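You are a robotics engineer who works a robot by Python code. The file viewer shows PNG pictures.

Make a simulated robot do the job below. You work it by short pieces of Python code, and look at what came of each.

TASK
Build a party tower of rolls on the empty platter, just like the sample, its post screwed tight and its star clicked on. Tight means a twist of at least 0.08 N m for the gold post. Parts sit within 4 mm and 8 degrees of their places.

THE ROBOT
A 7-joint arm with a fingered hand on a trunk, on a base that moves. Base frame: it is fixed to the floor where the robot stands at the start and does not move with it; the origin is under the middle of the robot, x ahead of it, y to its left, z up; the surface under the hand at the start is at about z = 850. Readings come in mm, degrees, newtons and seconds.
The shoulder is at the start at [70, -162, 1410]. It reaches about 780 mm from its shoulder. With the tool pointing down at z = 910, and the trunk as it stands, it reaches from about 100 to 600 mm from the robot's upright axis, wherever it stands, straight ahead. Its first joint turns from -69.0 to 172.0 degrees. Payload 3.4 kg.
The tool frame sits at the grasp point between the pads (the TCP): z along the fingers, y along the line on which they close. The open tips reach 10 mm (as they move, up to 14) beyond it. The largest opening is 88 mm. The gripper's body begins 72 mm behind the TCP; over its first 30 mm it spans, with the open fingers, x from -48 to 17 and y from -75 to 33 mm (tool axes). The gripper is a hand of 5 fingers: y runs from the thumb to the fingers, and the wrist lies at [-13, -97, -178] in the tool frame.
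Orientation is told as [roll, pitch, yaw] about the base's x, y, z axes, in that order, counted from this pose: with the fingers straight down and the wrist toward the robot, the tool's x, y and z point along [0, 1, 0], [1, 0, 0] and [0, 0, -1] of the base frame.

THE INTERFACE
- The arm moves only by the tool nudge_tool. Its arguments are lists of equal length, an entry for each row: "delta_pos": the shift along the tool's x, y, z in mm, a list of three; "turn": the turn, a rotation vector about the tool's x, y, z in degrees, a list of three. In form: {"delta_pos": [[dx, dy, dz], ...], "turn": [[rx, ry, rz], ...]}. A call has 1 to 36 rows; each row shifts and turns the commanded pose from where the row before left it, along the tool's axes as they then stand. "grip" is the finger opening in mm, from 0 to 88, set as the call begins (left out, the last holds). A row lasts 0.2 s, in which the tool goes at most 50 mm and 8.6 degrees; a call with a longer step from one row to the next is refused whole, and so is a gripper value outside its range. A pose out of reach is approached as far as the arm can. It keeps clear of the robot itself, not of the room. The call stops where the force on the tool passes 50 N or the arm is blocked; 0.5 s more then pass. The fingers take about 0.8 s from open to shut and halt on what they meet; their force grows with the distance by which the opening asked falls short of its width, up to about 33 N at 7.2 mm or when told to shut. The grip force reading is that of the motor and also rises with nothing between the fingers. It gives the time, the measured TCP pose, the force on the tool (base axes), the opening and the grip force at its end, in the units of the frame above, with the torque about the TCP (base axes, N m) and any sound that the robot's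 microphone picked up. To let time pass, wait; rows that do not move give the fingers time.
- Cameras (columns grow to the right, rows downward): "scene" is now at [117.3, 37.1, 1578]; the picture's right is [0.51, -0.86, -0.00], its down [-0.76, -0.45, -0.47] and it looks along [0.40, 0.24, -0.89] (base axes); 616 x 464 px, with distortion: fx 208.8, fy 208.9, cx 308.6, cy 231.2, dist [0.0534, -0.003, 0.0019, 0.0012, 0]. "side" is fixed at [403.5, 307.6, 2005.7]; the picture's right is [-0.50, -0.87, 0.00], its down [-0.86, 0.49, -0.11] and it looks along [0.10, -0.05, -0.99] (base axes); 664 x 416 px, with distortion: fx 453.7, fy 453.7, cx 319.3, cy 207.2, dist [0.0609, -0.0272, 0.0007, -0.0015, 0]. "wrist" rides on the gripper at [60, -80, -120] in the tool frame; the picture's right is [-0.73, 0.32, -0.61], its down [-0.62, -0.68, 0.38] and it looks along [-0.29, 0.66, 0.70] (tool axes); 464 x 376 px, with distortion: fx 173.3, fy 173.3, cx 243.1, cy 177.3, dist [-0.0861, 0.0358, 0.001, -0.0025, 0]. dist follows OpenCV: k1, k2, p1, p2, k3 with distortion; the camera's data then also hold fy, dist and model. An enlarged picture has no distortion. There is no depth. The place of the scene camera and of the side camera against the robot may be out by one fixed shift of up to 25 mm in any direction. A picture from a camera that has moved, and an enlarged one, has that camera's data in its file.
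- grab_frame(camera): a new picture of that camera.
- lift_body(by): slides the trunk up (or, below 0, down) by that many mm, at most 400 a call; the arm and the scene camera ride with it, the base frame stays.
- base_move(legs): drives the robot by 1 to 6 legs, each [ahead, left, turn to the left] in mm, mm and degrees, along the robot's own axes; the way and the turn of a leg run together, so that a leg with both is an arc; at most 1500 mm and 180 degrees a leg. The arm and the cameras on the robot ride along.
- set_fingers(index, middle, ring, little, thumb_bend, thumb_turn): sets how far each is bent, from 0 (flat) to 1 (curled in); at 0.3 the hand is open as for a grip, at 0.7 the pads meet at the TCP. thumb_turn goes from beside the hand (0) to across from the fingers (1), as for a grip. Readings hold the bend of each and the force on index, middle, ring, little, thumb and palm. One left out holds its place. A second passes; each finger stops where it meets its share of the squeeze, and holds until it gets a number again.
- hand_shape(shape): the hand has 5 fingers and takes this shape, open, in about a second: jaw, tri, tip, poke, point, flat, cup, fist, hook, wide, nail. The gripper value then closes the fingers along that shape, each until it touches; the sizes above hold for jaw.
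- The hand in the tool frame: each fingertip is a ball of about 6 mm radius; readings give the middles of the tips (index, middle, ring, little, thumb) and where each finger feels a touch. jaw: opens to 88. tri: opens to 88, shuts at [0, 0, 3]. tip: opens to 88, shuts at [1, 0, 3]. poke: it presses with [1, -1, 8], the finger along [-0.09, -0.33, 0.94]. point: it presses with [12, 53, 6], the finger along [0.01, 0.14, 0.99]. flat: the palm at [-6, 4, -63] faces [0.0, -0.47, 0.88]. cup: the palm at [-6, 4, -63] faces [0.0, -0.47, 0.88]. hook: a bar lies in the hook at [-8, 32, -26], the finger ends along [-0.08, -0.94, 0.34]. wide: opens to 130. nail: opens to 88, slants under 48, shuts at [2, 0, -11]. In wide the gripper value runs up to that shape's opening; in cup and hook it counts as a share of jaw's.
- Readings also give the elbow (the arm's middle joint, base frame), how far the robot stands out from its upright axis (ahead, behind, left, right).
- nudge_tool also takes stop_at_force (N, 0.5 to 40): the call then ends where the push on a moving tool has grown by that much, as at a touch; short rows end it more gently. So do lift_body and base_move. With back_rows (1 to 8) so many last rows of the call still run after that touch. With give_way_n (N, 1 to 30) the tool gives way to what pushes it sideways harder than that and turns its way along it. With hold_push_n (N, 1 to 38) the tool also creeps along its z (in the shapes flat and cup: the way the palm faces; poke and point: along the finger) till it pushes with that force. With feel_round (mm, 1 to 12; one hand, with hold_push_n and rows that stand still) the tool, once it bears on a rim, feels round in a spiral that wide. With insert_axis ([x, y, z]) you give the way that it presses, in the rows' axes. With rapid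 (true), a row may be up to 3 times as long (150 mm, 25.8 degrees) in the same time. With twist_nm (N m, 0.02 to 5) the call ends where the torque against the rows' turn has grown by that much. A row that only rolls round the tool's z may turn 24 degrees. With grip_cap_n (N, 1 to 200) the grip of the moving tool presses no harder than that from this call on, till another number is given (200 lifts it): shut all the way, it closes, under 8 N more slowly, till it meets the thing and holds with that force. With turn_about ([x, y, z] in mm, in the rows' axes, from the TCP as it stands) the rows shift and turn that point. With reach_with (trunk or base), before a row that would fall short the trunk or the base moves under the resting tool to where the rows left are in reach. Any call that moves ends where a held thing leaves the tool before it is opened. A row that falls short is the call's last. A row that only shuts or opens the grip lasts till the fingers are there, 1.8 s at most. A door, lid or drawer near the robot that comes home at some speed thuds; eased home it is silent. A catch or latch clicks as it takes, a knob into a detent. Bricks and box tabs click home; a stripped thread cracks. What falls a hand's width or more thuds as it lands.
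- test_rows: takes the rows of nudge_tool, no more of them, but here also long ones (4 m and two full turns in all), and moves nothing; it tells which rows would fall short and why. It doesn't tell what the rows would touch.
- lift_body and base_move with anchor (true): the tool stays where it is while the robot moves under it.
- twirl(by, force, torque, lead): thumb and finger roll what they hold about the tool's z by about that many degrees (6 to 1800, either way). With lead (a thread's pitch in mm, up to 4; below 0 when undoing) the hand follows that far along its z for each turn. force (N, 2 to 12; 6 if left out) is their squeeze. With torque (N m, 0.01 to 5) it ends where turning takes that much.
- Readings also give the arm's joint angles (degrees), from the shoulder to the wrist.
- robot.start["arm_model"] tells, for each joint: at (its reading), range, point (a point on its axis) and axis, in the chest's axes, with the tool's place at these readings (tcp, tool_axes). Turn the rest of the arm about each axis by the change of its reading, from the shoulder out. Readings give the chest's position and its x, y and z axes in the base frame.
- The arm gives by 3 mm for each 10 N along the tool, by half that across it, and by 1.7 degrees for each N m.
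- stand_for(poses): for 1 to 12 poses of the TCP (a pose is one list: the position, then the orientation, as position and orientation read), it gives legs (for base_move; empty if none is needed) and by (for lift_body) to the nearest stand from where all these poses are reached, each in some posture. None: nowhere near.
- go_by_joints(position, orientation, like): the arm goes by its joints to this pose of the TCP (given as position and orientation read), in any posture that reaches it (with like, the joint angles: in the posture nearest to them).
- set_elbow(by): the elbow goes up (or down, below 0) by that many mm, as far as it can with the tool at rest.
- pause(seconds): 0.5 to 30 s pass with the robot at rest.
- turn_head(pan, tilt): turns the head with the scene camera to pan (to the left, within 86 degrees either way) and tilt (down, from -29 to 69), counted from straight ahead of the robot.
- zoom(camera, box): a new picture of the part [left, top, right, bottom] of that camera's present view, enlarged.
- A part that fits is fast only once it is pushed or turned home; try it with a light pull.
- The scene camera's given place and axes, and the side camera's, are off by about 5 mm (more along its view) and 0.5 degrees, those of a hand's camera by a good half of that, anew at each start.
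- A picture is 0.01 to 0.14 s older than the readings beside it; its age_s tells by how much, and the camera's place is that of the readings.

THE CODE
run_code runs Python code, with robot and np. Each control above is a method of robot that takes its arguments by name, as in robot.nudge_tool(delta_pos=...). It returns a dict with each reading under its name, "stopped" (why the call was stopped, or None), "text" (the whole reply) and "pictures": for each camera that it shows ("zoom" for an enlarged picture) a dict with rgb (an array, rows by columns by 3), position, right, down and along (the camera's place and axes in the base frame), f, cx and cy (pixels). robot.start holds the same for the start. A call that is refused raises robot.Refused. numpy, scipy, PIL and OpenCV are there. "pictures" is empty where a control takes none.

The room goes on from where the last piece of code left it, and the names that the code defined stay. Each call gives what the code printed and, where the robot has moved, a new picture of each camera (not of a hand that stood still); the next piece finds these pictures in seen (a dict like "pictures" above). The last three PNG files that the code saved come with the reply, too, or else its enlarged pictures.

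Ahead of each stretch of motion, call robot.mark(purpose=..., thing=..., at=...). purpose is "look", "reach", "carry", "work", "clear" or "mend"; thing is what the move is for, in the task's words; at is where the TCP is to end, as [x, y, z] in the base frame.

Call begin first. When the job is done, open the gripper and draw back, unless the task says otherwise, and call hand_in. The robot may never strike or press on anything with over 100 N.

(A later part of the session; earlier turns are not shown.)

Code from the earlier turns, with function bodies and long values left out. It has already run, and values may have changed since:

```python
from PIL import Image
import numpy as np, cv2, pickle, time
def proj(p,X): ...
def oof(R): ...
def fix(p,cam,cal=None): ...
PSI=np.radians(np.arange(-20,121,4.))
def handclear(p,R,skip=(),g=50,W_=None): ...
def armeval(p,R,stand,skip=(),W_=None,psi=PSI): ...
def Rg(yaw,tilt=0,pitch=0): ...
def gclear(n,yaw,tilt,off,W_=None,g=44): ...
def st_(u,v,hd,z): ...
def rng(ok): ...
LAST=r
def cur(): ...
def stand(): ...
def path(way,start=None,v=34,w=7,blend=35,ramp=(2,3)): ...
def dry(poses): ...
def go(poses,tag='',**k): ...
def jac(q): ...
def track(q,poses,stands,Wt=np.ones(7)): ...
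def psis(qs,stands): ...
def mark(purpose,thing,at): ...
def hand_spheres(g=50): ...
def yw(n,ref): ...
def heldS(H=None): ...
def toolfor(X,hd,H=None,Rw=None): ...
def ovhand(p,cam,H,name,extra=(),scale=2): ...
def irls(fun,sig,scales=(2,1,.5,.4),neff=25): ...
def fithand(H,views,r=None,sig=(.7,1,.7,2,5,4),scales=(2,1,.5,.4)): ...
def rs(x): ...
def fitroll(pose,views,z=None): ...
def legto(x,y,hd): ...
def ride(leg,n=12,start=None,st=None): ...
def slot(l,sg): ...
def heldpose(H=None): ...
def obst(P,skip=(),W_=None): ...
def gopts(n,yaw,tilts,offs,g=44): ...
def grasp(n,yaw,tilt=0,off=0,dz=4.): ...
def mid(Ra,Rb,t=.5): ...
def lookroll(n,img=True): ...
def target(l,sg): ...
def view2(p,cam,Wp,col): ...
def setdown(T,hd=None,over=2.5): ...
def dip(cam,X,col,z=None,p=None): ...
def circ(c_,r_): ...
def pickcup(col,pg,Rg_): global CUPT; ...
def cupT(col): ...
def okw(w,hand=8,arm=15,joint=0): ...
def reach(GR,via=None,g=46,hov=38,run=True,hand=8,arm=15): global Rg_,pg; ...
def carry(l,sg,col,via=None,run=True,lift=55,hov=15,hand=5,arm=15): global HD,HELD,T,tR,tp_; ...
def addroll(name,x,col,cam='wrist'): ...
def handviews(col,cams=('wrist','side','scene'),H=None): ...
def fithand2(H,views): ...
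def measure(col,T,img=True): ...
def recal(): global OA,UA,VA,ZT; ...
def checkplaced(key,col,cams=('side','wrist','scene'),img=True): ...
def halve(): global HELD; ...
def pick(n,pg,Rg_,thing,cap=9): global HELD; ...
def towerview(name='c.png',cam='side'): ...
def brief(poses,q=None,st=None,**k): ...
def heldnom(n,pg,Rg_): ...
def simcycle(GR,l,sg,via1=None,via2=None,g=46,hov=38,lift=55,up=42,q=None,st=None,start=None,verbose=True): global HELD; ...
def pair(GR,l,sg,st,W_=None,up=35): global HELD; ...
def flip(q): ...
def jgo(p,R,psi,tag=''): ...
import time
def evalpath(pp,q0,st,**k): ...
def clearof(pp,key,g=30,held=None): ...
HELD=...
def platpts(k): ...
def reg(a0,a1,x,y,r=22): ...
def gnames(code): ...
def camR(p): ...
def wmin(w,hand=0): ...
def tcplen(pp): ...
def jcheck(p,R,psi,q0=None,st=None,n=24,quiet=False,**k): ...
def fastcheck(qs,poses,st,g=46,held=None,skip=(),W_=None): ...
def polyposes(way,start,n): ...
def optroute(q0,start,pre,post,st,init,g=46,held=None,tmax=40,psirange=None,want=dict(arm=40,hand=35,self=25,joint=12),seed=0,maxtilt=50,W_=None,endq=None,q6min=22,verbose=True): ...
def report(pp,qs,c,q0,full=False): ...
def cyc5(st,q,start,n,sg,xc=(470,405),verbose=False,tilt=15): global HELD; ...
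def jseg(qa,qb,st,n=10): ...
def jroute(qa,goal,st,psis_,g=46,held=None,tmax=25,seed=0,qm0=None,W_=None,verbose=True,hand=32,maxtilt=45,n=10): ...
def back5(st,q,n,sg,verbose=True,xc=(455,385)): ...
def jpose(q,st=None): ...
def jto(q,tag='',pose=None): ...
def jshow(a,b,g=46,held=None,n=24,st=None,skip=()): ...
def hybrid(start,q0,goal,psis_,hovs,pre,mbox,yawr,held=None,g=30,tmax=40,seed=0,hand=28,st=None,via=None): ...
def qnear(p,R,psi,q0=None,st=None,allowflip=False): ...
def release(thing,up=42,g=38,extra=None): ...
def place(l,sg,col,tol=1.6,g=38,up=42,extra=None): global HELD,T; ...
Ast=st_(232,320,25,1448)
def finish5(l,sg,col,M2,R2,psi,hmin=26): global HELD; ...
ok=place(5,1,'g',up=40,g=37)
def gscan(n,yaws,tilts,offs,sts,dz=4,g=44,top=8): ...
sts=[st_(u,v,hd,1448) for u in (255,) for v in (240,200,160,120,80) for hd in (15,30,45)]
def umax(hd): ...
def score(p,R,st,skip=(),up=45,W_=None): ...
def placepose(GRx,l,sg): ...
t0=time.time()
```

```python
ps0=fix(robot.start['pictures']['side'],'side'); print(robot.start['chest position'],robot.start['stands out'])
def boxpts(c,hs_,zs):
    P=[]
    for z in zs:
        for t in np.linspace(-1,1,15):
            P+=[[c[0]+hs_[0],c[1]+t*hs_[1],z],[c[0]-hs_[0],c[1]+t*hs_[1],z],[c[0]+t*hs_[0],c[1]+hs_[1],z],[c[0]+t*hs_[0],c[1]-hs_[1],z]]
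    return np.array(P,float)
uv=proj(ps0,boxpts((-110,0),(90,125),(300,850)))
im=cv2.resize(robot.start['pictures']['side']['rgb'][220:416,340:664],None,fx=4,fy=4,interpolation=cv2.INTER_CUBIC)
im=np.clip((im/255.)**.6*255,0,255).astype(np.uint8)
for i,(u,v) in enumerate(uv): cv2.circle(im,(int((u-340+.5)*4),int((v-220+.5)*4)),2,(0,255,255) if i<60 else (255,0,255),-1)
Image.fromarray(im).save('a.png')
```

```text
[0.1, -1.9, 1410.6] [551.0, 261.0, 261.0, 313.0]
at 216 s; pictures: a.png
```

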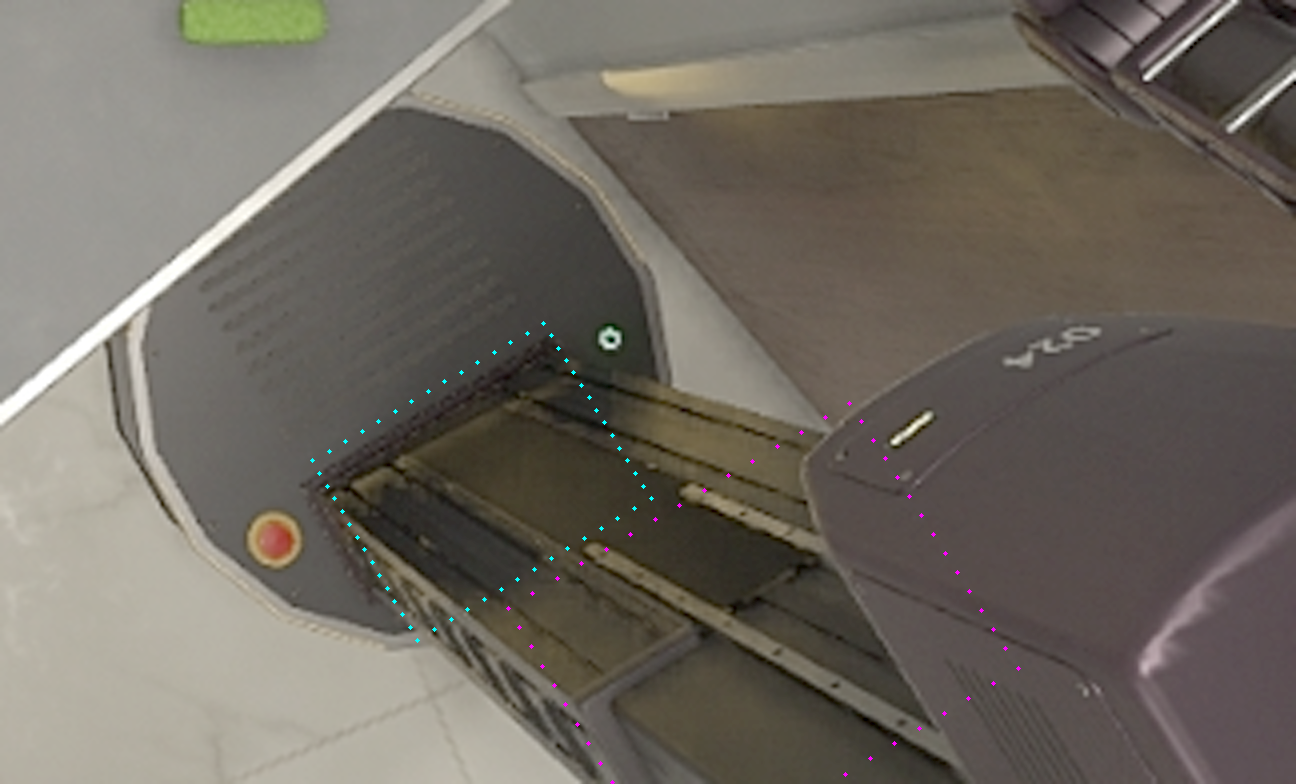

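```python
q0=np.array(LAST['joint angles']); p0,Rc=cur()
for tl,of in ((-42,8),(-38,8),(-35,8)):
    GR=('b2',yw('b2',0),tl,of,5.5); pg,Rg_=grasp(*GR); print(GR,handclear(pg,Rg_,('b2',),44)[:3])
    for xv,zv in ((670,1030),(700,1000)):
        pp=path([(np.array([xv,430,zv+10.]),mid(Rc,Rg_,.55)),(pg+[0,40,85],Rg_),(pg+[0,0,38],Rg_)],v=40,w=7.6,blend=45)+[(pg+[0,0,19],Rg_),(pg,Rg_)]
        qs=track(q0,pp,[stand()]*len(pp)); c=fastcheck(qs,pp,stand(),44,skip=('b2','table')); report(pp,qs,c,q0); print('    psi',psis(qs[-1:],[0]))
```

```text
('b2', np.float64(0.14365070957599357), -42, 8, 5.5) [(32.2, 'post', 1), (37.9, 'table', 21), (59.1, 'platter', 13)]
15 rows len 404 arm -3 post 14 hand 27 s5+ 0 self 30 joint -11 dq 13 q6 76 qend [ 23.  23. -68.  62. -12. -84.  72.]
    psi [66.]
15 rows len 403 arm -2 post 14 hand 19 s5+ 1 self 44 joint -10 dq 9 q6 75 qend [ 23.  23. -67.  62. -13. -83.  71.]
    psi [66.]
('b2', np.float64(0.14365070957599357), -38, 8, 5.5) [(25.3, 'post', 1), (38.8, 'table', 21), (67.3, 'cupA-1', 13)]
15 rows len 403 arm -9 post 13 hand 25 post 12 self 33 joint -11 dq 12 q6 76 qend [ 23.  26. -68.  66. -11. -82.  74.]
    psi [68.]
15 rows len 402 arm -9 post 13 hand 19 s5+ 1 self 44 joint -10 dq 8 q6 75 qend [ 23.  26. -67.  66. -11. -82.  73.]
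    psi [68.]
('b2', np.float64(0.14365070957599357), -35, 8, 5.5) [(20.0, 'post', 1), (39.3, 'table', 21), (67.5, 'g1', 27)]
15 rows len 403 arm -15 post 13 hand 20 post 12 self 36 joint -11 dq 12 q6 76 qend [ 22.  28. -67.  68. -10. -80.  75.]
    psi [68.]
15 rows len 402 arm -14 post 13 hand 19 s5+ 1 self 44 joint -10 dq 7 q6 75 qend [ 22.  27. -67.  68. -10. -80.  75.]
    psi [68.]
at 216 s; pictures: none, as the robot has not moved
```

```python
for tl,of in ((-42,8),(-39,8)):
  GR=('b2',yw('b2',0),tl,of,5.5); pg,Rg_=grasp(*GR); print(GR)
  for psi in (-15,-5,5):
    for hv in ((0,10,55),(0,25,90)):
        qb=qnear(pg+hv,Rg_,psi); print(psi,hv,end=' '); c=jshow(q0,qb,37,n=16)
        pp=path([(pg+[0,0,35],Rg_),(pg,Rg_)],start=(pg+hv,Rg_),v=15,blend=8); qs=track(qb,pp,[stand()]*len(pp)); print('      down',end=' '); report(pp,qs,fastcheck(qs,pp,stand(),44,skip=('b2','table')),qb)
```

```text
('b2', np.float64(0.14365070957599357), -42, 8, 5.5)
-15 (0, 10, 55) 16 rows len 384 arm 52 post 15 hand 0 wallB 8 self 21 joint 8 dq 4 q6 62 qend [  2. -10.   7.  79. -65. -62.  25.]
    bulge 72 sink 0 end [679. 234. 932.] [-42.  -0.   0.] [(23, 's5+'), (22, 's5+'), (14, 'wallB'), (3, 'wallB'), (0, 'wallB'), (6, 'wallB'), (23, 'wallB'), (46, 'b2')]
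      down 7 rows len 53 arm 42 post 6 hand 32 post 3 self 21 joint 13 dq 4 q6 56 qend [  6.  -7.   6.  62. -69. -56.  39.]
-15 (0, 25, 90) 16 rows len 357 arm 66 post 15 hand 6 wallB 8 self 18 joint 8 dq 4 q6 67 qend [  2. -12.   4.  86. -63. -67.  19.]
    bulge 65 sink 0 end [679. 249. 967.] [-42.  -0.   0.] [(23, 's5+'), (26, 's5+'), (20, 'wallB'), (9, 'wallB'), (6, 'wallB'), (10, 'wallB'), (25, 'wallB'), (48, 'wallB')]
      down 9 rows len 90 arm 41 post 8 hand 32 post 5 self 18 joint 12 dq 5 q6 57 qend [  6.  -6.   5.  62. -68. -57.  39.]
-5 (0, 10, 55) 16 rows len 369 arm 47 post 15 hand 11 s5+ 3 self 30 joint 8 dq 3 q6 68 qend [  2.  -5.  -2.  79. -59. -68.  28.]
    bulge 57 sink 0 end [679. 234. 932.] [-42.  -0.   0.] [(23, 's5+'), (16, 's5+'), (16, 's5+'), (14, 'wallB'), (12, 'wallB'), (17, 'wallB'), (31, 'wallB'), (44, 'b2')]
      down 7 rows len 53 arm 38 post 6 hand 32 post 3 self 30 joint 14 dq 4 q6 61 qend [  6.  -3.  -2.  62. -62. -61.  41.]
-5 (0, 25, 90) 16 rows len 342 arm 61 post 15 hand 17 wallB 8 self 28 joint 7 dq 4 q6 73 qend [  2.  -5.  -4.  86. -57. -74.  23.]
    bulge 51 sink 0 end [679. 249. 967.] [-42.  -0.   0.] [(23, 's5+'), (20, 's5+'), (18, 's5+'), (19, 'wallB'), (17, 'wallB'), (21, 'wallB'), (33, 'wallB'), (52, 'wallB')]
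      down 9 rows len 90 arm 37 post 8 hand 32 post 5 self 29 joint 8 dq 5 q6 62 qend [  6.  -1.  -5.  62. -60. -62.  42.]
5 (0, 10, 55) 16 rows len 359 arm 43 post 15 hand 6 s5+ 3 self 39 joint 8 dq 3 q6 73 qend [  3.   1. -10.  79. -53. -73.  33.]
    bulge 46 sink 0 end [679. 234. 932.] [-42.  -0.   0.] [(23, 's5+'), (11, 's5+'), (15, 's5+'), (23, 'wallB'), (22, 'wallB'), (27, 'wallB'), (38, 'wallB'), (43, 'b2')]
      down 7 rows len 53 arm 34 post 3 hand 32 post 3 self 39 joint 8 dq 4 q6 66 qend [  6.   2. -11.  62. -55. -66.  45.]
5 (0, 25, 90) 16 rows len 333 arm 55 post 15 hand 11 s5+ 3 self 38 joint 1 dq 3 q6 73 qend [  3.   1. -11.  86. -52. -80.  27.]
    bulge 40 sink 0 end [679. 249. 967.] [-42.  -0.   0.] [(23, 's5+'), (15, 's5+'), (16, 's5+'), (28, 'wallB'), (26, 'wallB'), (30, 'wallB'), (39, 'wallB'), (54, 'wallB')]
      down 9 rows len 90 arm 27 post 7 hand 32 post 5 self 39 joint 2 dq 5 q6 71 qend [  8.   8. -23.  62. -46. -71.  50.]
('b2', np.float64(0.14365070957599357), -39, 8, 5.5)
-15 (0, 10, 55) 16 rows len 383 arm 46 post 15 hand 1 wallB 8 self 21 joint 8 dq 4 q6 61 qend [  2. -10.   7.  81. -61. -61.  23.]
    bulge 71 sink 0 end [679. 234. 932.] [-39.  -0.   0.] [(23, 's5+'), (23, 's5+'), (16, 'wallB'), (4, 'wallB'), (1, 'wallB'), (7, 'wallB'), (23, 'wallB'), (47, 'b2')]
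      down 7 rows len 53 arm 36 post 6 hand 27 post 5 self 21 joint 13 dq 4 q6 54 qend [  5.  -7.   8.  65. -65. -54.  37.]
-15 (0, 25, 90) 16 rows len 356 arm 61 post 15 hand 7 wallB 8 self 18 joint 8 dq 4 q6 66 qend [  1. -12.   5.  88. -60. -66.  18.]
    bulge 64 sink 0 end [679. 249. 967.] [-39.  -0.   0.] [(23, 's5+'), (27, 's5+'), (22, 'wallB'), (11, 'wallB'), (7, 'wallB'), (11, 'wallB'), (25, 'wallB'), (49, 'wallB')]
      down 9 rows len 90 arm 35 post 8 hand 27 post 7 self 19 joint 12 dq 4 q6 55 qend [  5.  -6.   6.  65. -64. -55.  37.]
-5 (0, 10, 55) 16 rows len 367 arm 41 post 15 hand 13 s5+ 3 self 30 joint 8 dq 3 q6 67 qend [  1.  -4.  -1.  81. -56. -67.  27.]
    bulge 55 sink 0 end [679. 234. 932.] [-39.  -0.   0.] [(23, 's5+'), (17, 's5+'), (15, 's5+'), (15, 'wallB'), (13, 'wallB'), (18, 'wallB'), (32, 'wallB'), (45, 'b2')]
      down 7 rows len 53 arm 32 post 6 hand 27 post 5 self 31 joint 15 dq 4 q6 59 qend [  4.  -2.  -1.  65. -59. -59.  40.]
-5 (0, 25, 90) 16 rows len 341 arm 56 post 15 hand 18 wallB 8 self 29 joint 8 dq 4 q6 73 qend [  1.  -5.  -3.  88. -54. -73.  22.]
    bulge 49 sink 0 end [679. 249. 967.] [-39.  -0.   0.] [(23, 's5+'), (21, 's5+'), (19, 's5+'), (21, 'wallB'), (18, 'wallB'), (22, 'wallB'), (33, 'wallB'), (52, 'wallB')]
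      down 9 rows len 90 arm 31 post 8 hand 27 post 7 self 29 joint 9 dq 4 q6 61 qend [  4.  -1.  -3.  65. -58. -61.  41.]
5 (0, 10, 55) 16 rows len 358 arm 36 post 15 hand 6 s5+ 3 self 40 joint 8 dq 3 q6 72 qend [  2.   2.  -9.  81. -50. -72.  32.]
    bulge 44 sink 0 end [679. 234. 932.] [-39.  -0.   0.] [(23, 's5+'), (11, 's5+'), (14, 's5+'), (25, 'wallB'), (23, 'wallB'), (28, 'wallB'), (39, 'wallB'), (43, 'b2')]
      down 7 rows len 53 arm 28 post 3 hand 27 post 5 self 40 joint 9 dq 4 q6 64 qend [  5.   3. -10.  65. -53. -64.  44.]
5 (0, 25, 90) 16 rows len 332 arm 51 post 15 hand 12 s5+ 3 self 39 joint 2 dq 3 q6 73 qend [  2.   1. -11.  88. -49. -79.  27.]
    bulge 39 sink 0 end [679. 249. 967.] [-39.  -0.   0.] [(23, 's5+'), (16, 's5+'), (16, 's5+'), (29, 'wallB'), (27, 'wallB'), (31, 'wallB'), (40, 'wallB'), (55, 'wallB')]
      down 9 rows len 90 arm 24 post 5 hand 27 post 7 self 40 joint 3 dq 4 q6 69 qend [  6.   8. -20.  65. -45. -69.  48.]
at 216 s; pictures: none, as the robot has not moved
```

```python
GR=('b2',yw('b2',0),-41,8,5.5); pg,Rg_=grasp(*GR)
for M,RM in ((np.array([625,450,1035.]),Rg(6,10)),(np.array([630,420,1025.]),Rg(6,0)),(np.array([640,400,1010.]),Rg(5,-5)),(np.array([610,420,1030.]),Rg(6,5))):
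    pp=path([(p0+[-3,-35,8],mid(Rc,RM,.2)),(M,RM)],v=40,w=7.6,blend=30); qs=track(q0,pp,[stand()]*len(pp)); print(M,end=' '); report(pp,qs,fastcheck(qs,pp,stand(),44),q0)
    for psi in (-8,0):
        qb=qnear(pg+[0,8,50],Rg_,psi); print('   ',psi,end=' '); c=jshow(qs[-1],qb,44,n=16)
```

```text
[ 625.  450. 1035.] 6 rows len 100 arm 77 post 0 hand 27 s5+ 0 self 46 joint -2 dq 6 q6 74 qend [ 16.  20. -46. 109.  -5. -83.  71.]
    -8 16 rows len 303 arm 45 post 15 hand 14 wallB 8 self 27 joint -2 dq 4 q6 65 qend [  2.  -6.   2.  78. -60. -65.  28.]
    bulge 74 sink 0 end [679. 232. 927.] [-41.  -0.   0.] [(62, 's5+'), (56, 'wallB'), (33, 'wallB'), (19, 'wallB'), (14, 'wallB'), (18, 'wallB'), (30, 'wallB'), (44, 'b2')]
    0 16 rows len 287 arm 41 post 15 hand 23 wallB 8 self 35 joint -2 dq 3 q6 69 qend [  2.  -1.  -5.  78. -55. -69.  31.]
    bulge 61 sink 0 end [679. 232. 927.] [-41.  -0.   0.] [(62, 's5+'), (60, 'wallB'), (40, 'wallB'), (28, 'wallB'), (23, 'wallB'), (26, 'wallB'), (37, 'wallB'), (43, 'b2')]
[ 630.  420. 1025.] 7 rows len 130 arm 77 post 0 hand 27 s5+ 0 self 45 joint -7 dq 5 q6 75 qend [ 12.  16. -41. 108. -12. -88.  60.]
    -8 16 rows len 254 arm 45 post 15 hand 27 wallB 8 self 27 joint -7 dq 3 q6 65 qend [  2.  -6.   2.  78. -60. -65.  28.]
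    bulge 57 sink 0 end [679. 232. 927.] [-41.  -0.   0.] [(85, 'wallB'), (61, 'wallB'), (43, 'wallB'), (32, 'wallB'), (27, 'wallB'), (30, 'wallB'), (40, 'wallB'), (43, 'b2')]
    0 16 rows len 242 arm 41 post 15 hand 34 b2 15 self 35 joint -7 dq 3 q6 69 qend [  2.  -1.  -5.  78. -55. -69.  31.]
    bulge 45 sink 0 end [679. 232. 927.] [-41.  -0.   0.] [(85, 'wallB'), (65, 'wallB'), (49, 'wallB'), (40, 'wallB'), (36, 'wallB'), (38, 'wallB'), (45, 'wallB'), (42, 'b2')]
[ 640.  400. 1010.] 7 rows len 151 arm 77 post 0 hand 27 s5+ 0 self 45 joint -7 dq 5 q6 75 qend [ 12.  16. -40. 105. -14. -88.  58.]
    -8 16 rows len 225 arm 45 post 15 hand 30 wallB 8 self 27 joint -7 dq 3 q6 65 qend [  2.  -6.   2.  78. -60. -65.  28.]
    bulge 50 sink 0 end [679. 232. 927.] [-41.  -0.   0.] [(78, 'wallB'), (57, 'wallB'), (42, 'wallB'), (33, 'wallB'), (30, 'wallB'), (33, 'wallB'), (42, 'wallB'), (43, 'b2')]
    0 16 rows len 212 arm 41 post 15 hand 34 b2 15 self 35 joint -7 dq 3 q6 69 qend [  2.  -1.  -5.  78. -55. -69.  31.]
    bulge 40 sink 0 end [679. 232. 927.] [-41.  -0.   0.] [(78, 'wallB'), (61, 'wallB'), (48, 'wallB'), (41, 'wallB'), (38, 'wallB'), (40, 'wallB'), (47, 'wallB'), (42, 'b2')]
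[ 610.  420. 1030.] 7 rows len 133 arm 77 post 0 hand 27 s5+ 0 self 45 joint -5 dq 6 q6 74 qend [ 10.  20. -43. 113. -10. -86.  65.]
    -8 16 rows len 274 arm 45 post 15 hand 28 wallB 9 self 27 joint -5 dq 3 q6 65 qend [  2.  -6.   2.  78. -60. -65.  28.]
    bulge 67 sink 0 end [679. 232. 927.] [-41.  -0.   0.] [(85, 's5+'), (74, 'wallB'), (51, 'wallB'), (36, 'wallB'), (29, 'wallB'), (30, 'wallB'), (39, 'wallB'), (44, 'b2')]
    0 16 rows len 258 arm 41 post 15 hand 34 b2 15 self 35 joint -5 dq 3 q6 69 qend [  2.  -1.  -5.  78. -55. -69.  31.]
    bulge 55 sink 0 end [679. 232. 927.] [-41.  -0.   0.] [(85, 's5+'), (79, 'wallB'), (58, 'wallB'), (45, 'wallB'), (38, 'wallB'), (38, 'wallB'), (44, 'wallB'), (43, 'b2')]
at 216 s; pictures: none, as the robot has not moved
```

```python
def hybrid2(start,q0,goals,way_of,sample,held=None,g=30,tmax=30,seed=0,hand=28,st=None,endslack=12,skip0=2,top=5,skipobs=()):
    """rows via way_of(x) then one joint move to any of goals [(p,R,psi)]"""
    st=st or stand(); rg=np.random.default_rng(seed); out=[]; t0=time.time()
    while time.time()-t0<tmax:
        x=sample(rg); pp=path(way_of(x),start=start,v=42,w=7.7,blend=35); qs=track(q0,pp,[st]*len(pp)); k0=min(skip0,len(pp)-1); c=fastcheck(qs[k0:],pp[k0:],st,g,held,skipobs)
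        s1=min(c['hand'].min()+2,c['arm'].min()-10,c['self'].min()+15,c['joint'].min()*3+8)
        if s1<14: continue
        for gp,gR,psi in goals:
            qb=qnear(gp,gR,psi,qs[-1],st); q2,p2,bu,si=jseg(qs[-1],qb,st,16); c2=fastcheck(q2,p2,st,g,held,skipobs); P=np.array([p for p,R in p2])
            hw=np.minimum(hand,c2['hand'][-1]-2+np.linalg.norm(P-P[-1],axis=1)*.1)
            s2=min((c2['hand']-hw).min()+hand,c2['arm'].min()-8,c2['self'].min()+15,c2['joint'].min()*3+8,hand+(35-si),hand+(170-bu))
            J=max(0,hand-min(s1,s2))*.6+len(pp)*.2+np.abs(qb-qs[-1]).max()/25+(tcplen([start]+pp)+tcplen(p2))/200
            out.append((round(float(J),2),round(s1),round(s2),len(pp),psi,x,pp,qs[-1],qb,(gp,gR)))
    out.sort(key=lambda o:o[0])
    for o in out[:top]: print(o[:5],np.round(o[5]),np.round(o[7]),np.round(o[8]),np.round(o[9][0]))
    return out
out=hybrid2((p0,Rc),q0,[(pg+[0,8,50],Rg_,ps) for ps in (-8,0)],lambda x:[(p0+[-3,-35,10],mid(Rc,Rg(*x[3:]),.2)),(x[:3],Rg(*x[3:]))],
   lambda rg:np.array([rg.uniform(600,690),rg.uniform(330,460),rg.uniform(960,1040),rg.uniform(-5,25),rg.uniform(-35,15),rg.uniform(-25,0)]),g=44,hand=32,skip0=1)
```

```text
(9.43, 28, 26, 6, 0) [ 617.  442. 1005.   10.   10.  -23.] [  9.  24. -58. 104. -38. -67.  89.] [  2.  -1.  -5.  78. -55. -69.  31.] [679. 232. 927.]
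(9.49, 27, 28, 8, 0) [647. 385. 963.   1.  12. -21.] [  5.  27. -53.  97. -40. -61. 100.] [  2.  -1.  -5.  78. -55. -69.  31.] [679. 232. 927.]
(10.56, 28, 24, 6, 0) [ 630.  417. 1032.    3.   15.  -24.] [  7.  28. -55. 111. -39. -70.  93.] [  2.  -1.  -5.  78. -55. -69.  31.] [679. 232. 927.]
(10.57, 25, 24, 7, 0) [ 628.  379. 1000.    9.    6.  -21.] [  6.  33. -56. 109. -34. -68.  89.] [  2.  -1.  -5.  78. -55. -69.  31.] [679. 232. 927.]
(10.87, 23, 27, 7, 0) [644. 417. 990.  -4.  13. -12.] [ 10.  23. -51. 102. -25. -72.  91.] [  2.  -1.  -5.  78. -55. -69.  31.] [679. 232. 927.]
at 216 s; pictures: none, as the robot has not moved
```

```python
def jthenrows(q0,sample,goal_of,way_of,g=44,held=None,tmax=30,seed=0,hand=26,st=None,skipobs=(),top=5,endclear=None):
    st=st or stand(); rg=np.random.default_rng(seed); out=[]; t0=time.time(); q0=np.array(q0,float)
    while time.time()-t0<tmax:
        x=sample(rg); gp,gR,psi=goal_of(x)
        try: qb=qnear(gp,gR,psi,q0,st)
        except TypeError: continue
        q2,p2,bu,si=jseg(q0,qb,st,18); c2=fastcheck(q2,p2,st,g,held); P=np.array([p for p,R in p2])
        hw=np.minimum(hand,c2['hand'][0]-2+np.linalg.norm(P-P[0],axis=1)*.05)
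        s2=min((c2['hand']-hw).min()+hand,c2['arm'].min()-8,c2['self'].min()+15,c2['joint'][3:].min()*3+8,hand+(35-si),hand+(170-bu))
        if s2<12: continue
        pp=path(way_of(x),start=(gp,gR),v=34,w=7.5,blend=25); qs=track(qb,pp,[st]*len(pp)); c=fastcheck(qs,pp,st,g,held,skipobs)
        s1=min(c['hand'].min()+(0 if endclear is None else hand-endclear),c['arm'].min()-8,c['self'].min()+15,c['joint'].min()*3+8)
        J=max(0,hand-min(s1,s2))*.6+len(pp)*.2+np.abs(qb-q0).max()/25+(tcplen(pp)+tcplen(p2))/200
        out.append((round(float(J),2),round(s2),round(s1),len(pp),x,qb,qs[-1],(gp,gR,psi)))
    out.sort(key=lambda o:o[0]); print(len(out))
    for o in out[:top]: print(o[:4],np.round(o[4]),np.round(o[5]),np.round(o[6]))
    return out
out=jthenrows(q0,lambda rg:np.array([rg.uniform(-35,10),rg.uniform(10,90),rg.uniform(70,140),rg.uniform(-10,20),rg.uniform(-41,-20),rg.uniform(-15,3),rg.uniform(-18,5)]),
   lambda x:(pg+x[:3],Rg(*x[3:6]),x[6]),lambda x:[(pg+[0,3,58],Rg_),(pg+[0,0,35],Rg_),(pg,Rg_)],skipobs=('b2','table'))
```

```text
228
(5.52, 28, 28, 7) [-17.  81. 109.  -7. -23.  -9. -14.] [ -3. -13.  -3.  96. -58. -68.  36.] [  5.  -3.  -2.  63. -61. -60.  41.]
(5.75, 28, 27, 8) [ -8.  62. 134.  -8. -23.  -8. -11.] [ -2. -10.  -3. 102. -53. -74.  30.] [  5.  -1.  -5.  63. -59. -62.  42.]
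(5.78, 28, 27, 8) [-23.  66. 136.  -6. -23. -14.  -9.] [ -7.  -9.  -7. 105. -58. -70.  36.] [  5.  -1.  -5.  63. -59. -62.  42.]
(5.81, 27, 27, 8) [ -4.  83. 128.  -5. -25. -13.  -8.] [ -2.  -9.  -8.  97. -59. -70.  37.] [  5.  -1.  -5.  63. -59. -62.  42.]
(5.83, 27, 26, 8) [-28.  34. 139.  -9. -23. -12.  -6.] [ -9.  -6.  -6. 109. -53. -73.  34.] [  5.   1.  -8.  63. -57. -64.  43.]
at 216 s; pictures: none, as the robot has not moved
```

```python
gp,gR,psi=out[0][7]; qb=qnear(gp,gR,psi); c=jshow(q0,qb,37)
if c['hand'].min()>19 and c['arm'].min()>35:
    mark('reach','brown roll',pg); r=jto(qb,'low elbow',(gp,gR))
    if not r['stopped']:
        q0=np.array(LAST['joint angles']); pp=path([(pg+[0,3,58],Rg_),(pg+[0,0,36],Rg_)],v=34,w=7.5,blend=25)
        qs=track(q0,pp+[(pg,Rg_)],[stand()]*(len(pp)+1)); c=fastcheck(qs,pp+[(pg,Rg_)],stand(),44,skip=('b2','table')); report(pp+[(pg,Rg_)],qs,c,q0)
        if c['hand'].min()>20 and c['arm'].min()>25 and dry(pp+[(pg,Rg_)]):
            r=go(pp,'hover',grip=46); o=lookroll('b2')
```

```text
24 rows len 283 arm 78 post 0 hand 23 s5+ 0 self 15 joint 8 dq 2 q6 68 qend [ -3. -13.  -3.  96. -58. -68.  36.]
    bulge 43 sink 0 end [662. 306. 986.] [-23.  -9.  -7.] [(23, 's5+'), (27, 's5+'), (29, 's5+'), (29, 's5+'), (28, 's5+'), (30, 's5+'), (32, 'wallB'), (34, 'wallB'), (38, 'wallB'), (46, 'wallB'), (56, 'wallB'), (71, 'wallB')]
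low elbow t 217.8 p [661.6, 305.3, 986.8] o [-22.5, -9.3, -7.3] F [-0.5, 0.7, -0.6] gap 36.2 gf 0.1 ff [0.1, 0.0, 0.0, 0.1, 0.0, 0.0] | q [-0.7, -0.3, -16.4, 96.7, -48.9, -80.1, 44.4] psi 4.0 stand [ 201.   300.7   25.  1447.8]  
7 rows len 139 arm 22 post 6 hand 31 post 5 self 37 joint 1 dq 12 q6 73 qend [  9.  11. -28.  63. -41. -73.  52.]
at 218 s; pictures: scene, wrist, side
```

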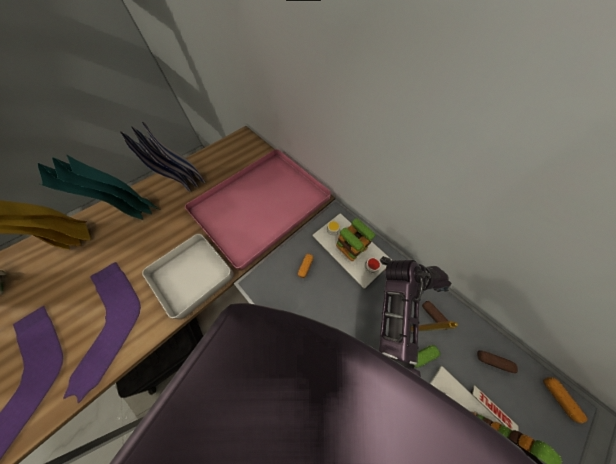

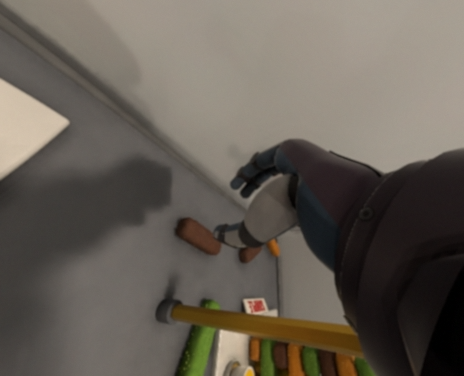

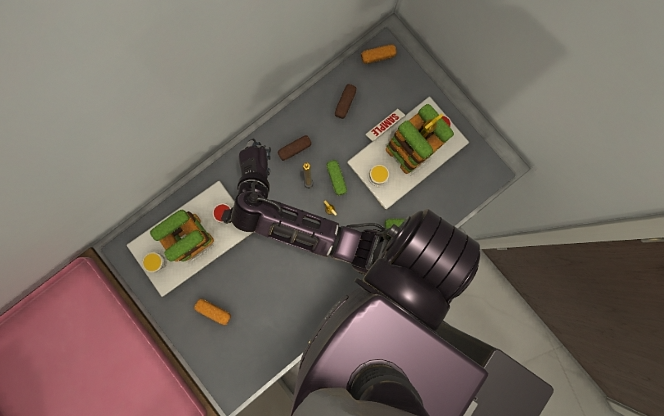

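```python
GR=('b2',yw('b2',0),-43,8,5.5); pg,Rg_=grasp(*GR)
pp=path([(pg+[0,6,56],mid(cur()[1],Rg_,.95)),(pg+[0,0,36],Rg_)],v=30,w=7,blend=25)
al=pp+[(pg+[0,0,18],Rg_),(pg,Rg_)]; qs=track(q0,al,[stand()]*len(al)); c=fastcheck(qs,al,stand(),46,skip=('b2','table')); report(al,qs,c,q0,True)
if c['hand'].min()>20 and c['arm'].min()>20 and dry(al):
    r=go(pp,'hover',grip=46); o=lookroll('b2')
```

```text
9 rows len 141 arm 25 post 8 hand 34 post 6 self 36 joint 1 dq 7 q6 74 qend [ 10.  10. -29.  61. -42. -74.  52.]
0 [663. 299. 982.] [-24.  -9.  -7.] [ -0.   1. -16.  95. -48. -80.  44.] 83 post 68 post 36
1 [666. 285. 972.] [-28.  -7.  -5.] [  0.   2. -16.  93. -48. -80.  42.] 73 post 62 post 39
2 [671. 265. 958.] [-33.  -5.  -3.] [  1.   4. -17.  88. -47. -80.  40.] 58 post 53 post 43
3 [675. 245. 944.] [-38.  -2.  -1.] [  3.   6. -18.  83. -46. -80.  39.] 43 post 44 post 47
4 [678. 232. 930.] [-41.  -1.  -0.] [  4.   8. -19.  79. -46. -79.  39.] 34 post 38 post 50
5 [679. 226. 919.] [-43.  -0.   0.] [  5.   9. -21.  75. -45. -78.  41.] 29 post 35 post 51
6 [679. 224. 913.] [-43.   0.   0.] [  6.  10. -22.  73. -44. -78.  43.] 28 post 34 post 52
7 [679. 224. 895.] [-43.   0.   0.] [  8.  10. -26.  67. -43. -76.  47.] 26 post 34 post 52
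8 [679. 224. 877.] [-43.   0.   0.] [ 10.  10. -29.  61. -42. -74.  52.] 25 post 34 post 52
every row is in reach
hover t 220.3 p [678.3, 225.4, 912.9] o [-43.1, -0.2, -0.1] F [-0.5, -0.7, 0.7] gap 44.4 gf 0.0 ff [0.0, 0.0, 0.0, 0.0, 0.0, 0.1] | q [3.7, 3.4, -12.4, 73.1, -52.4, -72.6, 37.7] psi 8.0 stand [ 201.4  298.9   25.  1448.1]  
   extra {"joints allow a turn about the tool's z of": [40.0, -130.0]}
   b2 side [ 1.01  0.02 -2.33] 0.55
   b2 wrist [1.29 1.03 0.2 ] 0.54
at 220 s; pictures: scene, wrist, side, a.png, b.png
```

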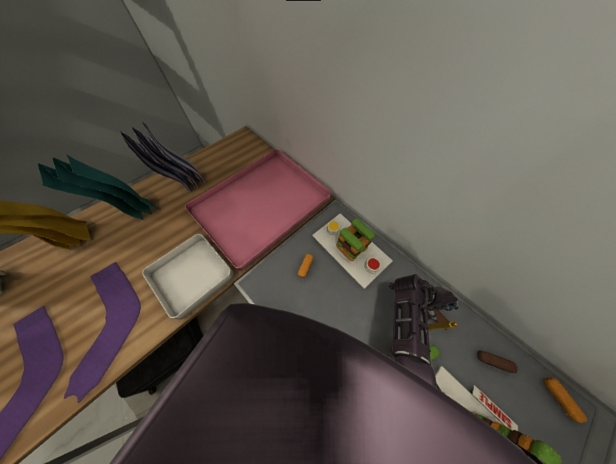

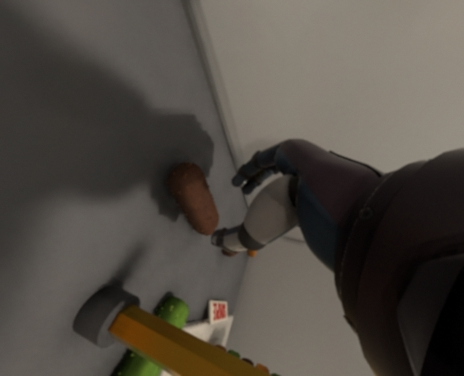

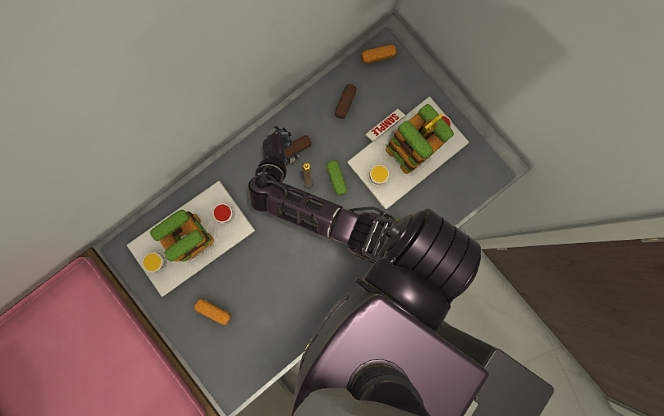

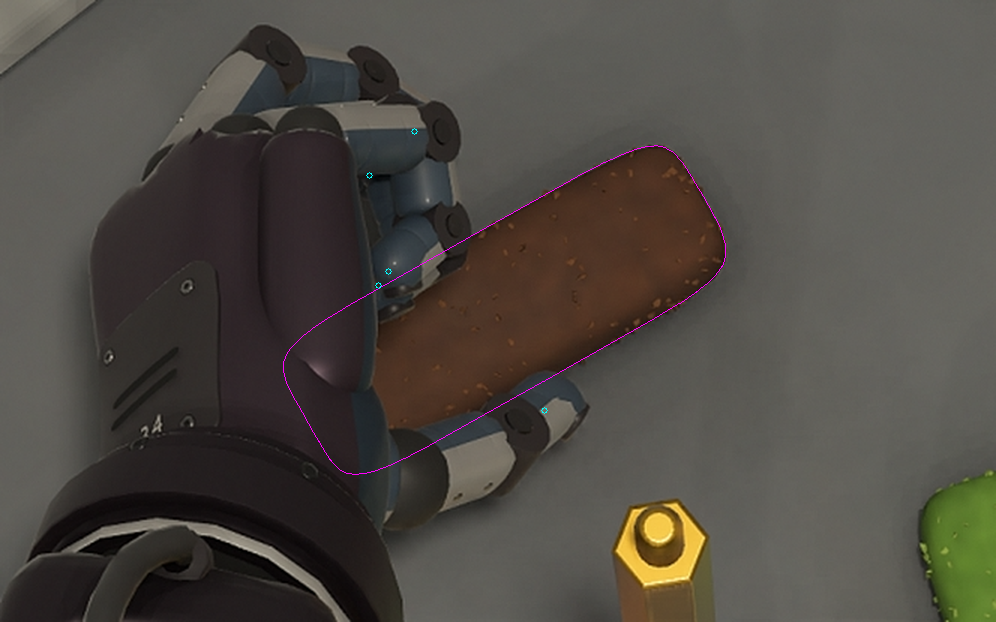

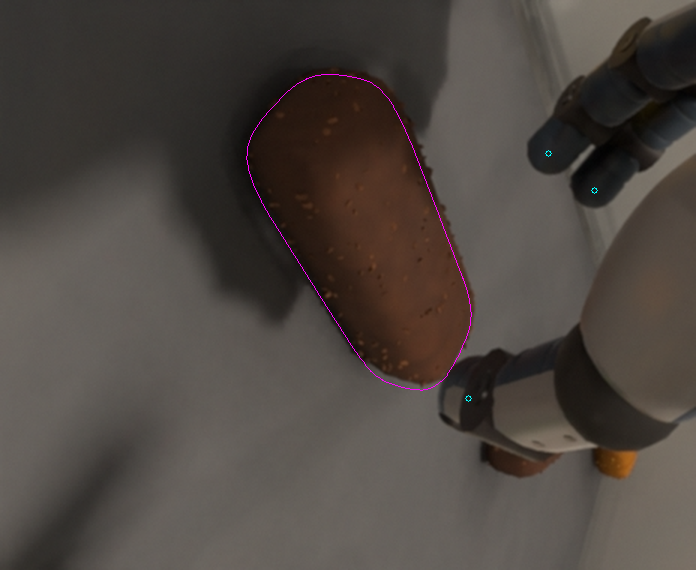

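```python
pg=pg-[0,0,.5]
ok=pick('b2',pg,Rg_,'brown roll'); print(ok)
if ok:
    T=slot(6,-1); tp_,tR=toolfor(T[:3],T[3]+180); p0,Rc=cur(); q0=np.array(LAST['joint angles']); print(np.round(tp_),oof(tR),HELD[0])
    for v1,t1,v2,t2 in (([675,300,960],.15,[640,440,1060],.7),([680,290,950],.3,[650,430,1050],.8),([675,290,945],.45,[650,420,1045],.95)):
        pp=path([(p0+[0,3,45],Rc),(np.array(v1,float),mid(Rc,tR,t1)),(np.array(v2,float),mid(Rc,tR,t2)),(tp_+[3,-12,48],tR),(tp_+[0,0,30],tR),(tp_+[0,0,15],tR)],v=36,w=7.5,blend=25)
        qs=track(q0,pp,[stand()]*len(pp)); c=fastcheck(qs[2:],pp[2:],stand(),30,heldS()); report(pp[2:],qs[2:],c,qs[1]); print(np.round(c['hand']),np.round(c['arm']),np.round(c['joint']))
```

```text
down t 222.2 p [678.6, 223.5, 876.0] o [-43.2, 0.0, 0.5] F [0.1, -0.6, -0.2] gap 44.4 gf 0.1 ff [0.1, 0.0, 0.0, 0.0, 0.1, 0.0] | q [7.0, 2.9, -13.4, 60.3, -54.9, -67.0, 46.0] psi 10.0 stand [ 201.5  299.1   25.  1448.1]  
   extra {"joints allow a turn about the tool's z of": [30.0, -120.0]}
   b2 side [ 0.11 -0.01 -0.38] 0.68
   b2 wrist [ 0.68 -0.66  0.88] 0.46
close t 223.8 p [678.4, 223.2, 875.6] o [-43.2, 0.0, 0.5] F [-0.2, -0.1, -0.8] gap 25.9 gf 9.0 ff [4.4, 4.0, 0.0, 0.0, 8.4, 0.0] | q [6.9, 2.9, -13.3, 60.2, -54.9, -66.9, 46.0] psi 10.0 stand [ 201.5  298.9   25.  1448.1]  
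   extra {'mean force': [-0.26, 0.08, 0.08], 'touch': [[7.5, 15.0, 3.7], [-7.0, 14.9, 3.7], None, None, [0.2, -16.1, 2.7]], "joints allow a turn about the tool's z of": [30.0, -120.0]}
   b2 side [ 0.15  0.36 -0.61] 0.64
   b2 wrist [ 0.87 -0.12  1.23] 0.34
True
[ 604.  526. 1012.] [-43.2    0.    96.47] [-2.39  0.09  7.51]
16 rows len 342 arm 54 post 0 hand 11 s5- 15 self 37 joint 8 dq 7 q6 48 qend [ 12.  15. -50. 102.  -5. -48. -27.]
[51. 65. 66. 70. 75. 79. 80. 78. 76. 71. 60. 51. 46. 35. 20. 11.] [ 54.  71.  85.  93. 100. 106. 110. 114. 113. 110. 107. 102.  96.  91.  91.  90.] [ 8.  8.  8. 10. 11. 12. 13. 14. 14. 16. 18. 21. 24. 28. 31. 33.]
16 rows len 350 arm 43 post 0 hand 11 s5- 15 self 43 joint 10 dq 7 q6 49 qend [ 14.  16. -52. 102.  -5. -49. -25.]
[39. 43. 47. 52. 59. 68. 71. 69. 67. 65. 67. 54. 45. 33. 20. 11.] [43. 48. 51. 54. 60. 66. 72. 78. 81. 83. 86. 87. 89. 87. 87. 87.] [10. 13. 15. 18. 19. 20. 21. 22. 22. 22. 23. 24. 25. 28. 31. 32.]
18 rows len 355 arm 36 post 5 hand 11 s5- 17 self 44 joint 11 dq 7 q6 47 qend [ 16.  18. -55. 102.  -6. -49. -20.]
[34. 32. 31. 30. 28. 28. 33. 40. 47. 53. 61. 64. 68. 53. 45. 34. 20. 11.] [39. 41. 42. 42. 39. 36. 38. 41. 45. 48. 52. 56. 59. 75. 81. 82. 82. 81.] [11. 14. 18. 21. 24. 28. 29. 30. 31. 32. 33. 32. 31. 30. 27. 28. 30. 32.]
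at 224 s; pictures: scene, wrist, side, 755_zoom.png, 758_zoom.png, 760_zoom.png
```

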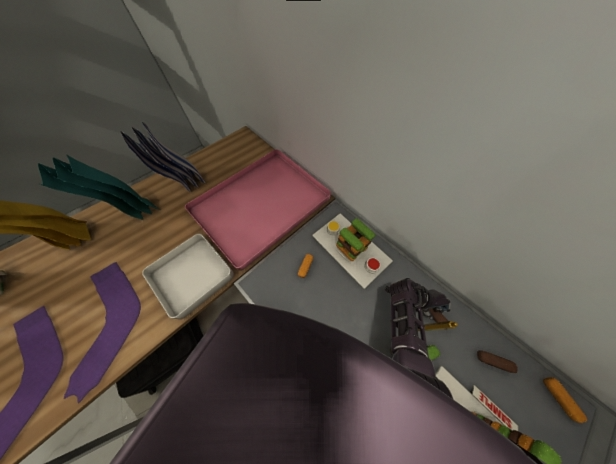

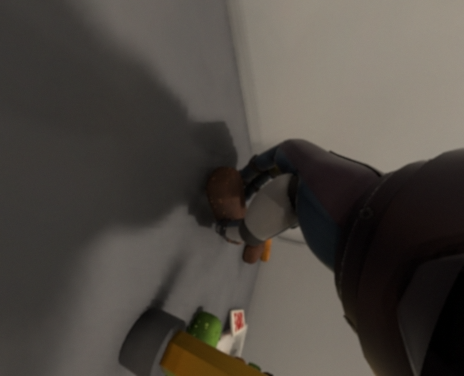

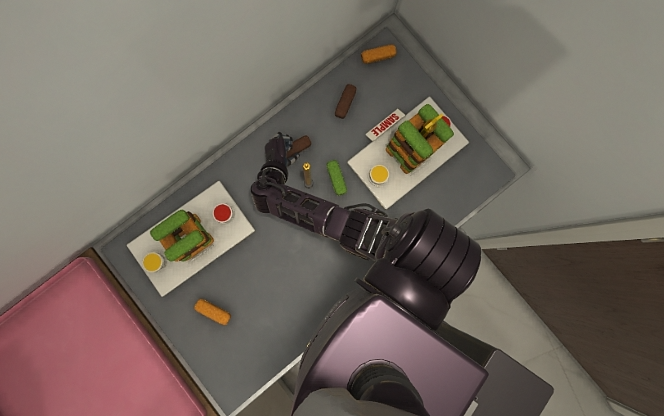

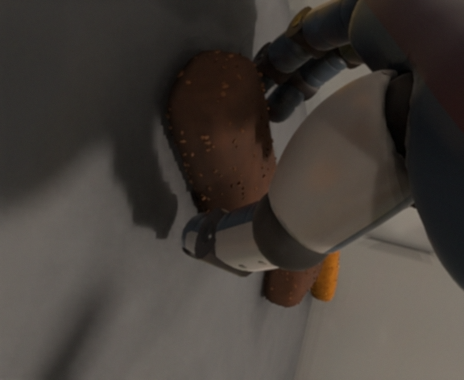

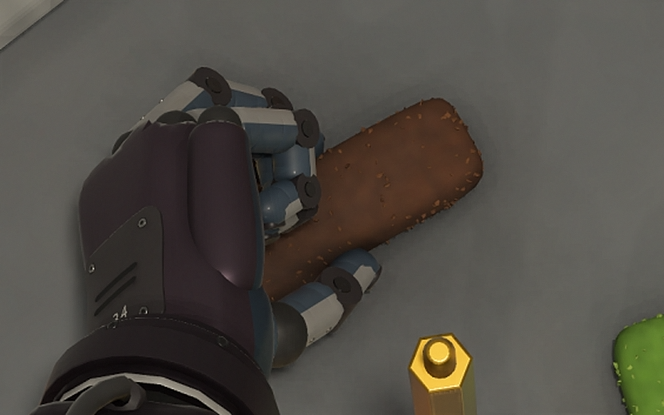

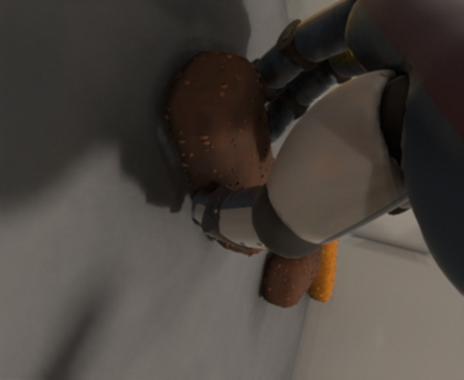

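```python
pp=path([(p0+[0,5,45],Rc),(np.array([675,300,960.]),mid(Rc,tR,.18)),(np.array([640,440,1060.]),mid(Rc,tR,.72)),(tp_+[3,-12,48],tR),(tp_+[0,0,30],tR),(tp_+[0,0,15],tR)],v=36,w=7.5,blend=25)
if dry(pp+[(tp_,tR)]):
    mark('carry','brown roll, layer 6',tp_); r=go(pp,'carry'); HELD=measure('b',T)
```

```text
every row is in reach
carry t 227.9 p [603.7, 523.9, 1030.7] o [-42.7, -0.3, 96.3] F [-0.6, -0.8, -0.2] gap 25.6 gf 8.8 ff [4.2, 4.0, 0.0, 0.0, 8.3, 0.0] | q [12.1, 15.3, -49.2, 102.8, -4.2, -48.9, -27.8] psi 34.0 stand [ 201.6  298.9   25.  1448.4]  
   extra {'touch': [[6.9, 14.4, 2.6], [-7.2, 14.7, 2.6], None, None, [-0.3, -15.6, 2.7]], "joints allow a turn about the tool's z of": [40.0, -150.0]}
  fit [-1.03 -1.31  0.1  -0.77 -0.16 -1.69] wrist off [ 0.85 -0.29  0.23] [('wrist', 0.79), ('side', 0.66), ('scene', 0.41)] 
  err u,v,z [ 0.6  -0.66 18.39] angles [-1.05 -0.68 -1.86]
at 228 s; pictures: scene, wrist, side, a.png, b.png, c.png
```

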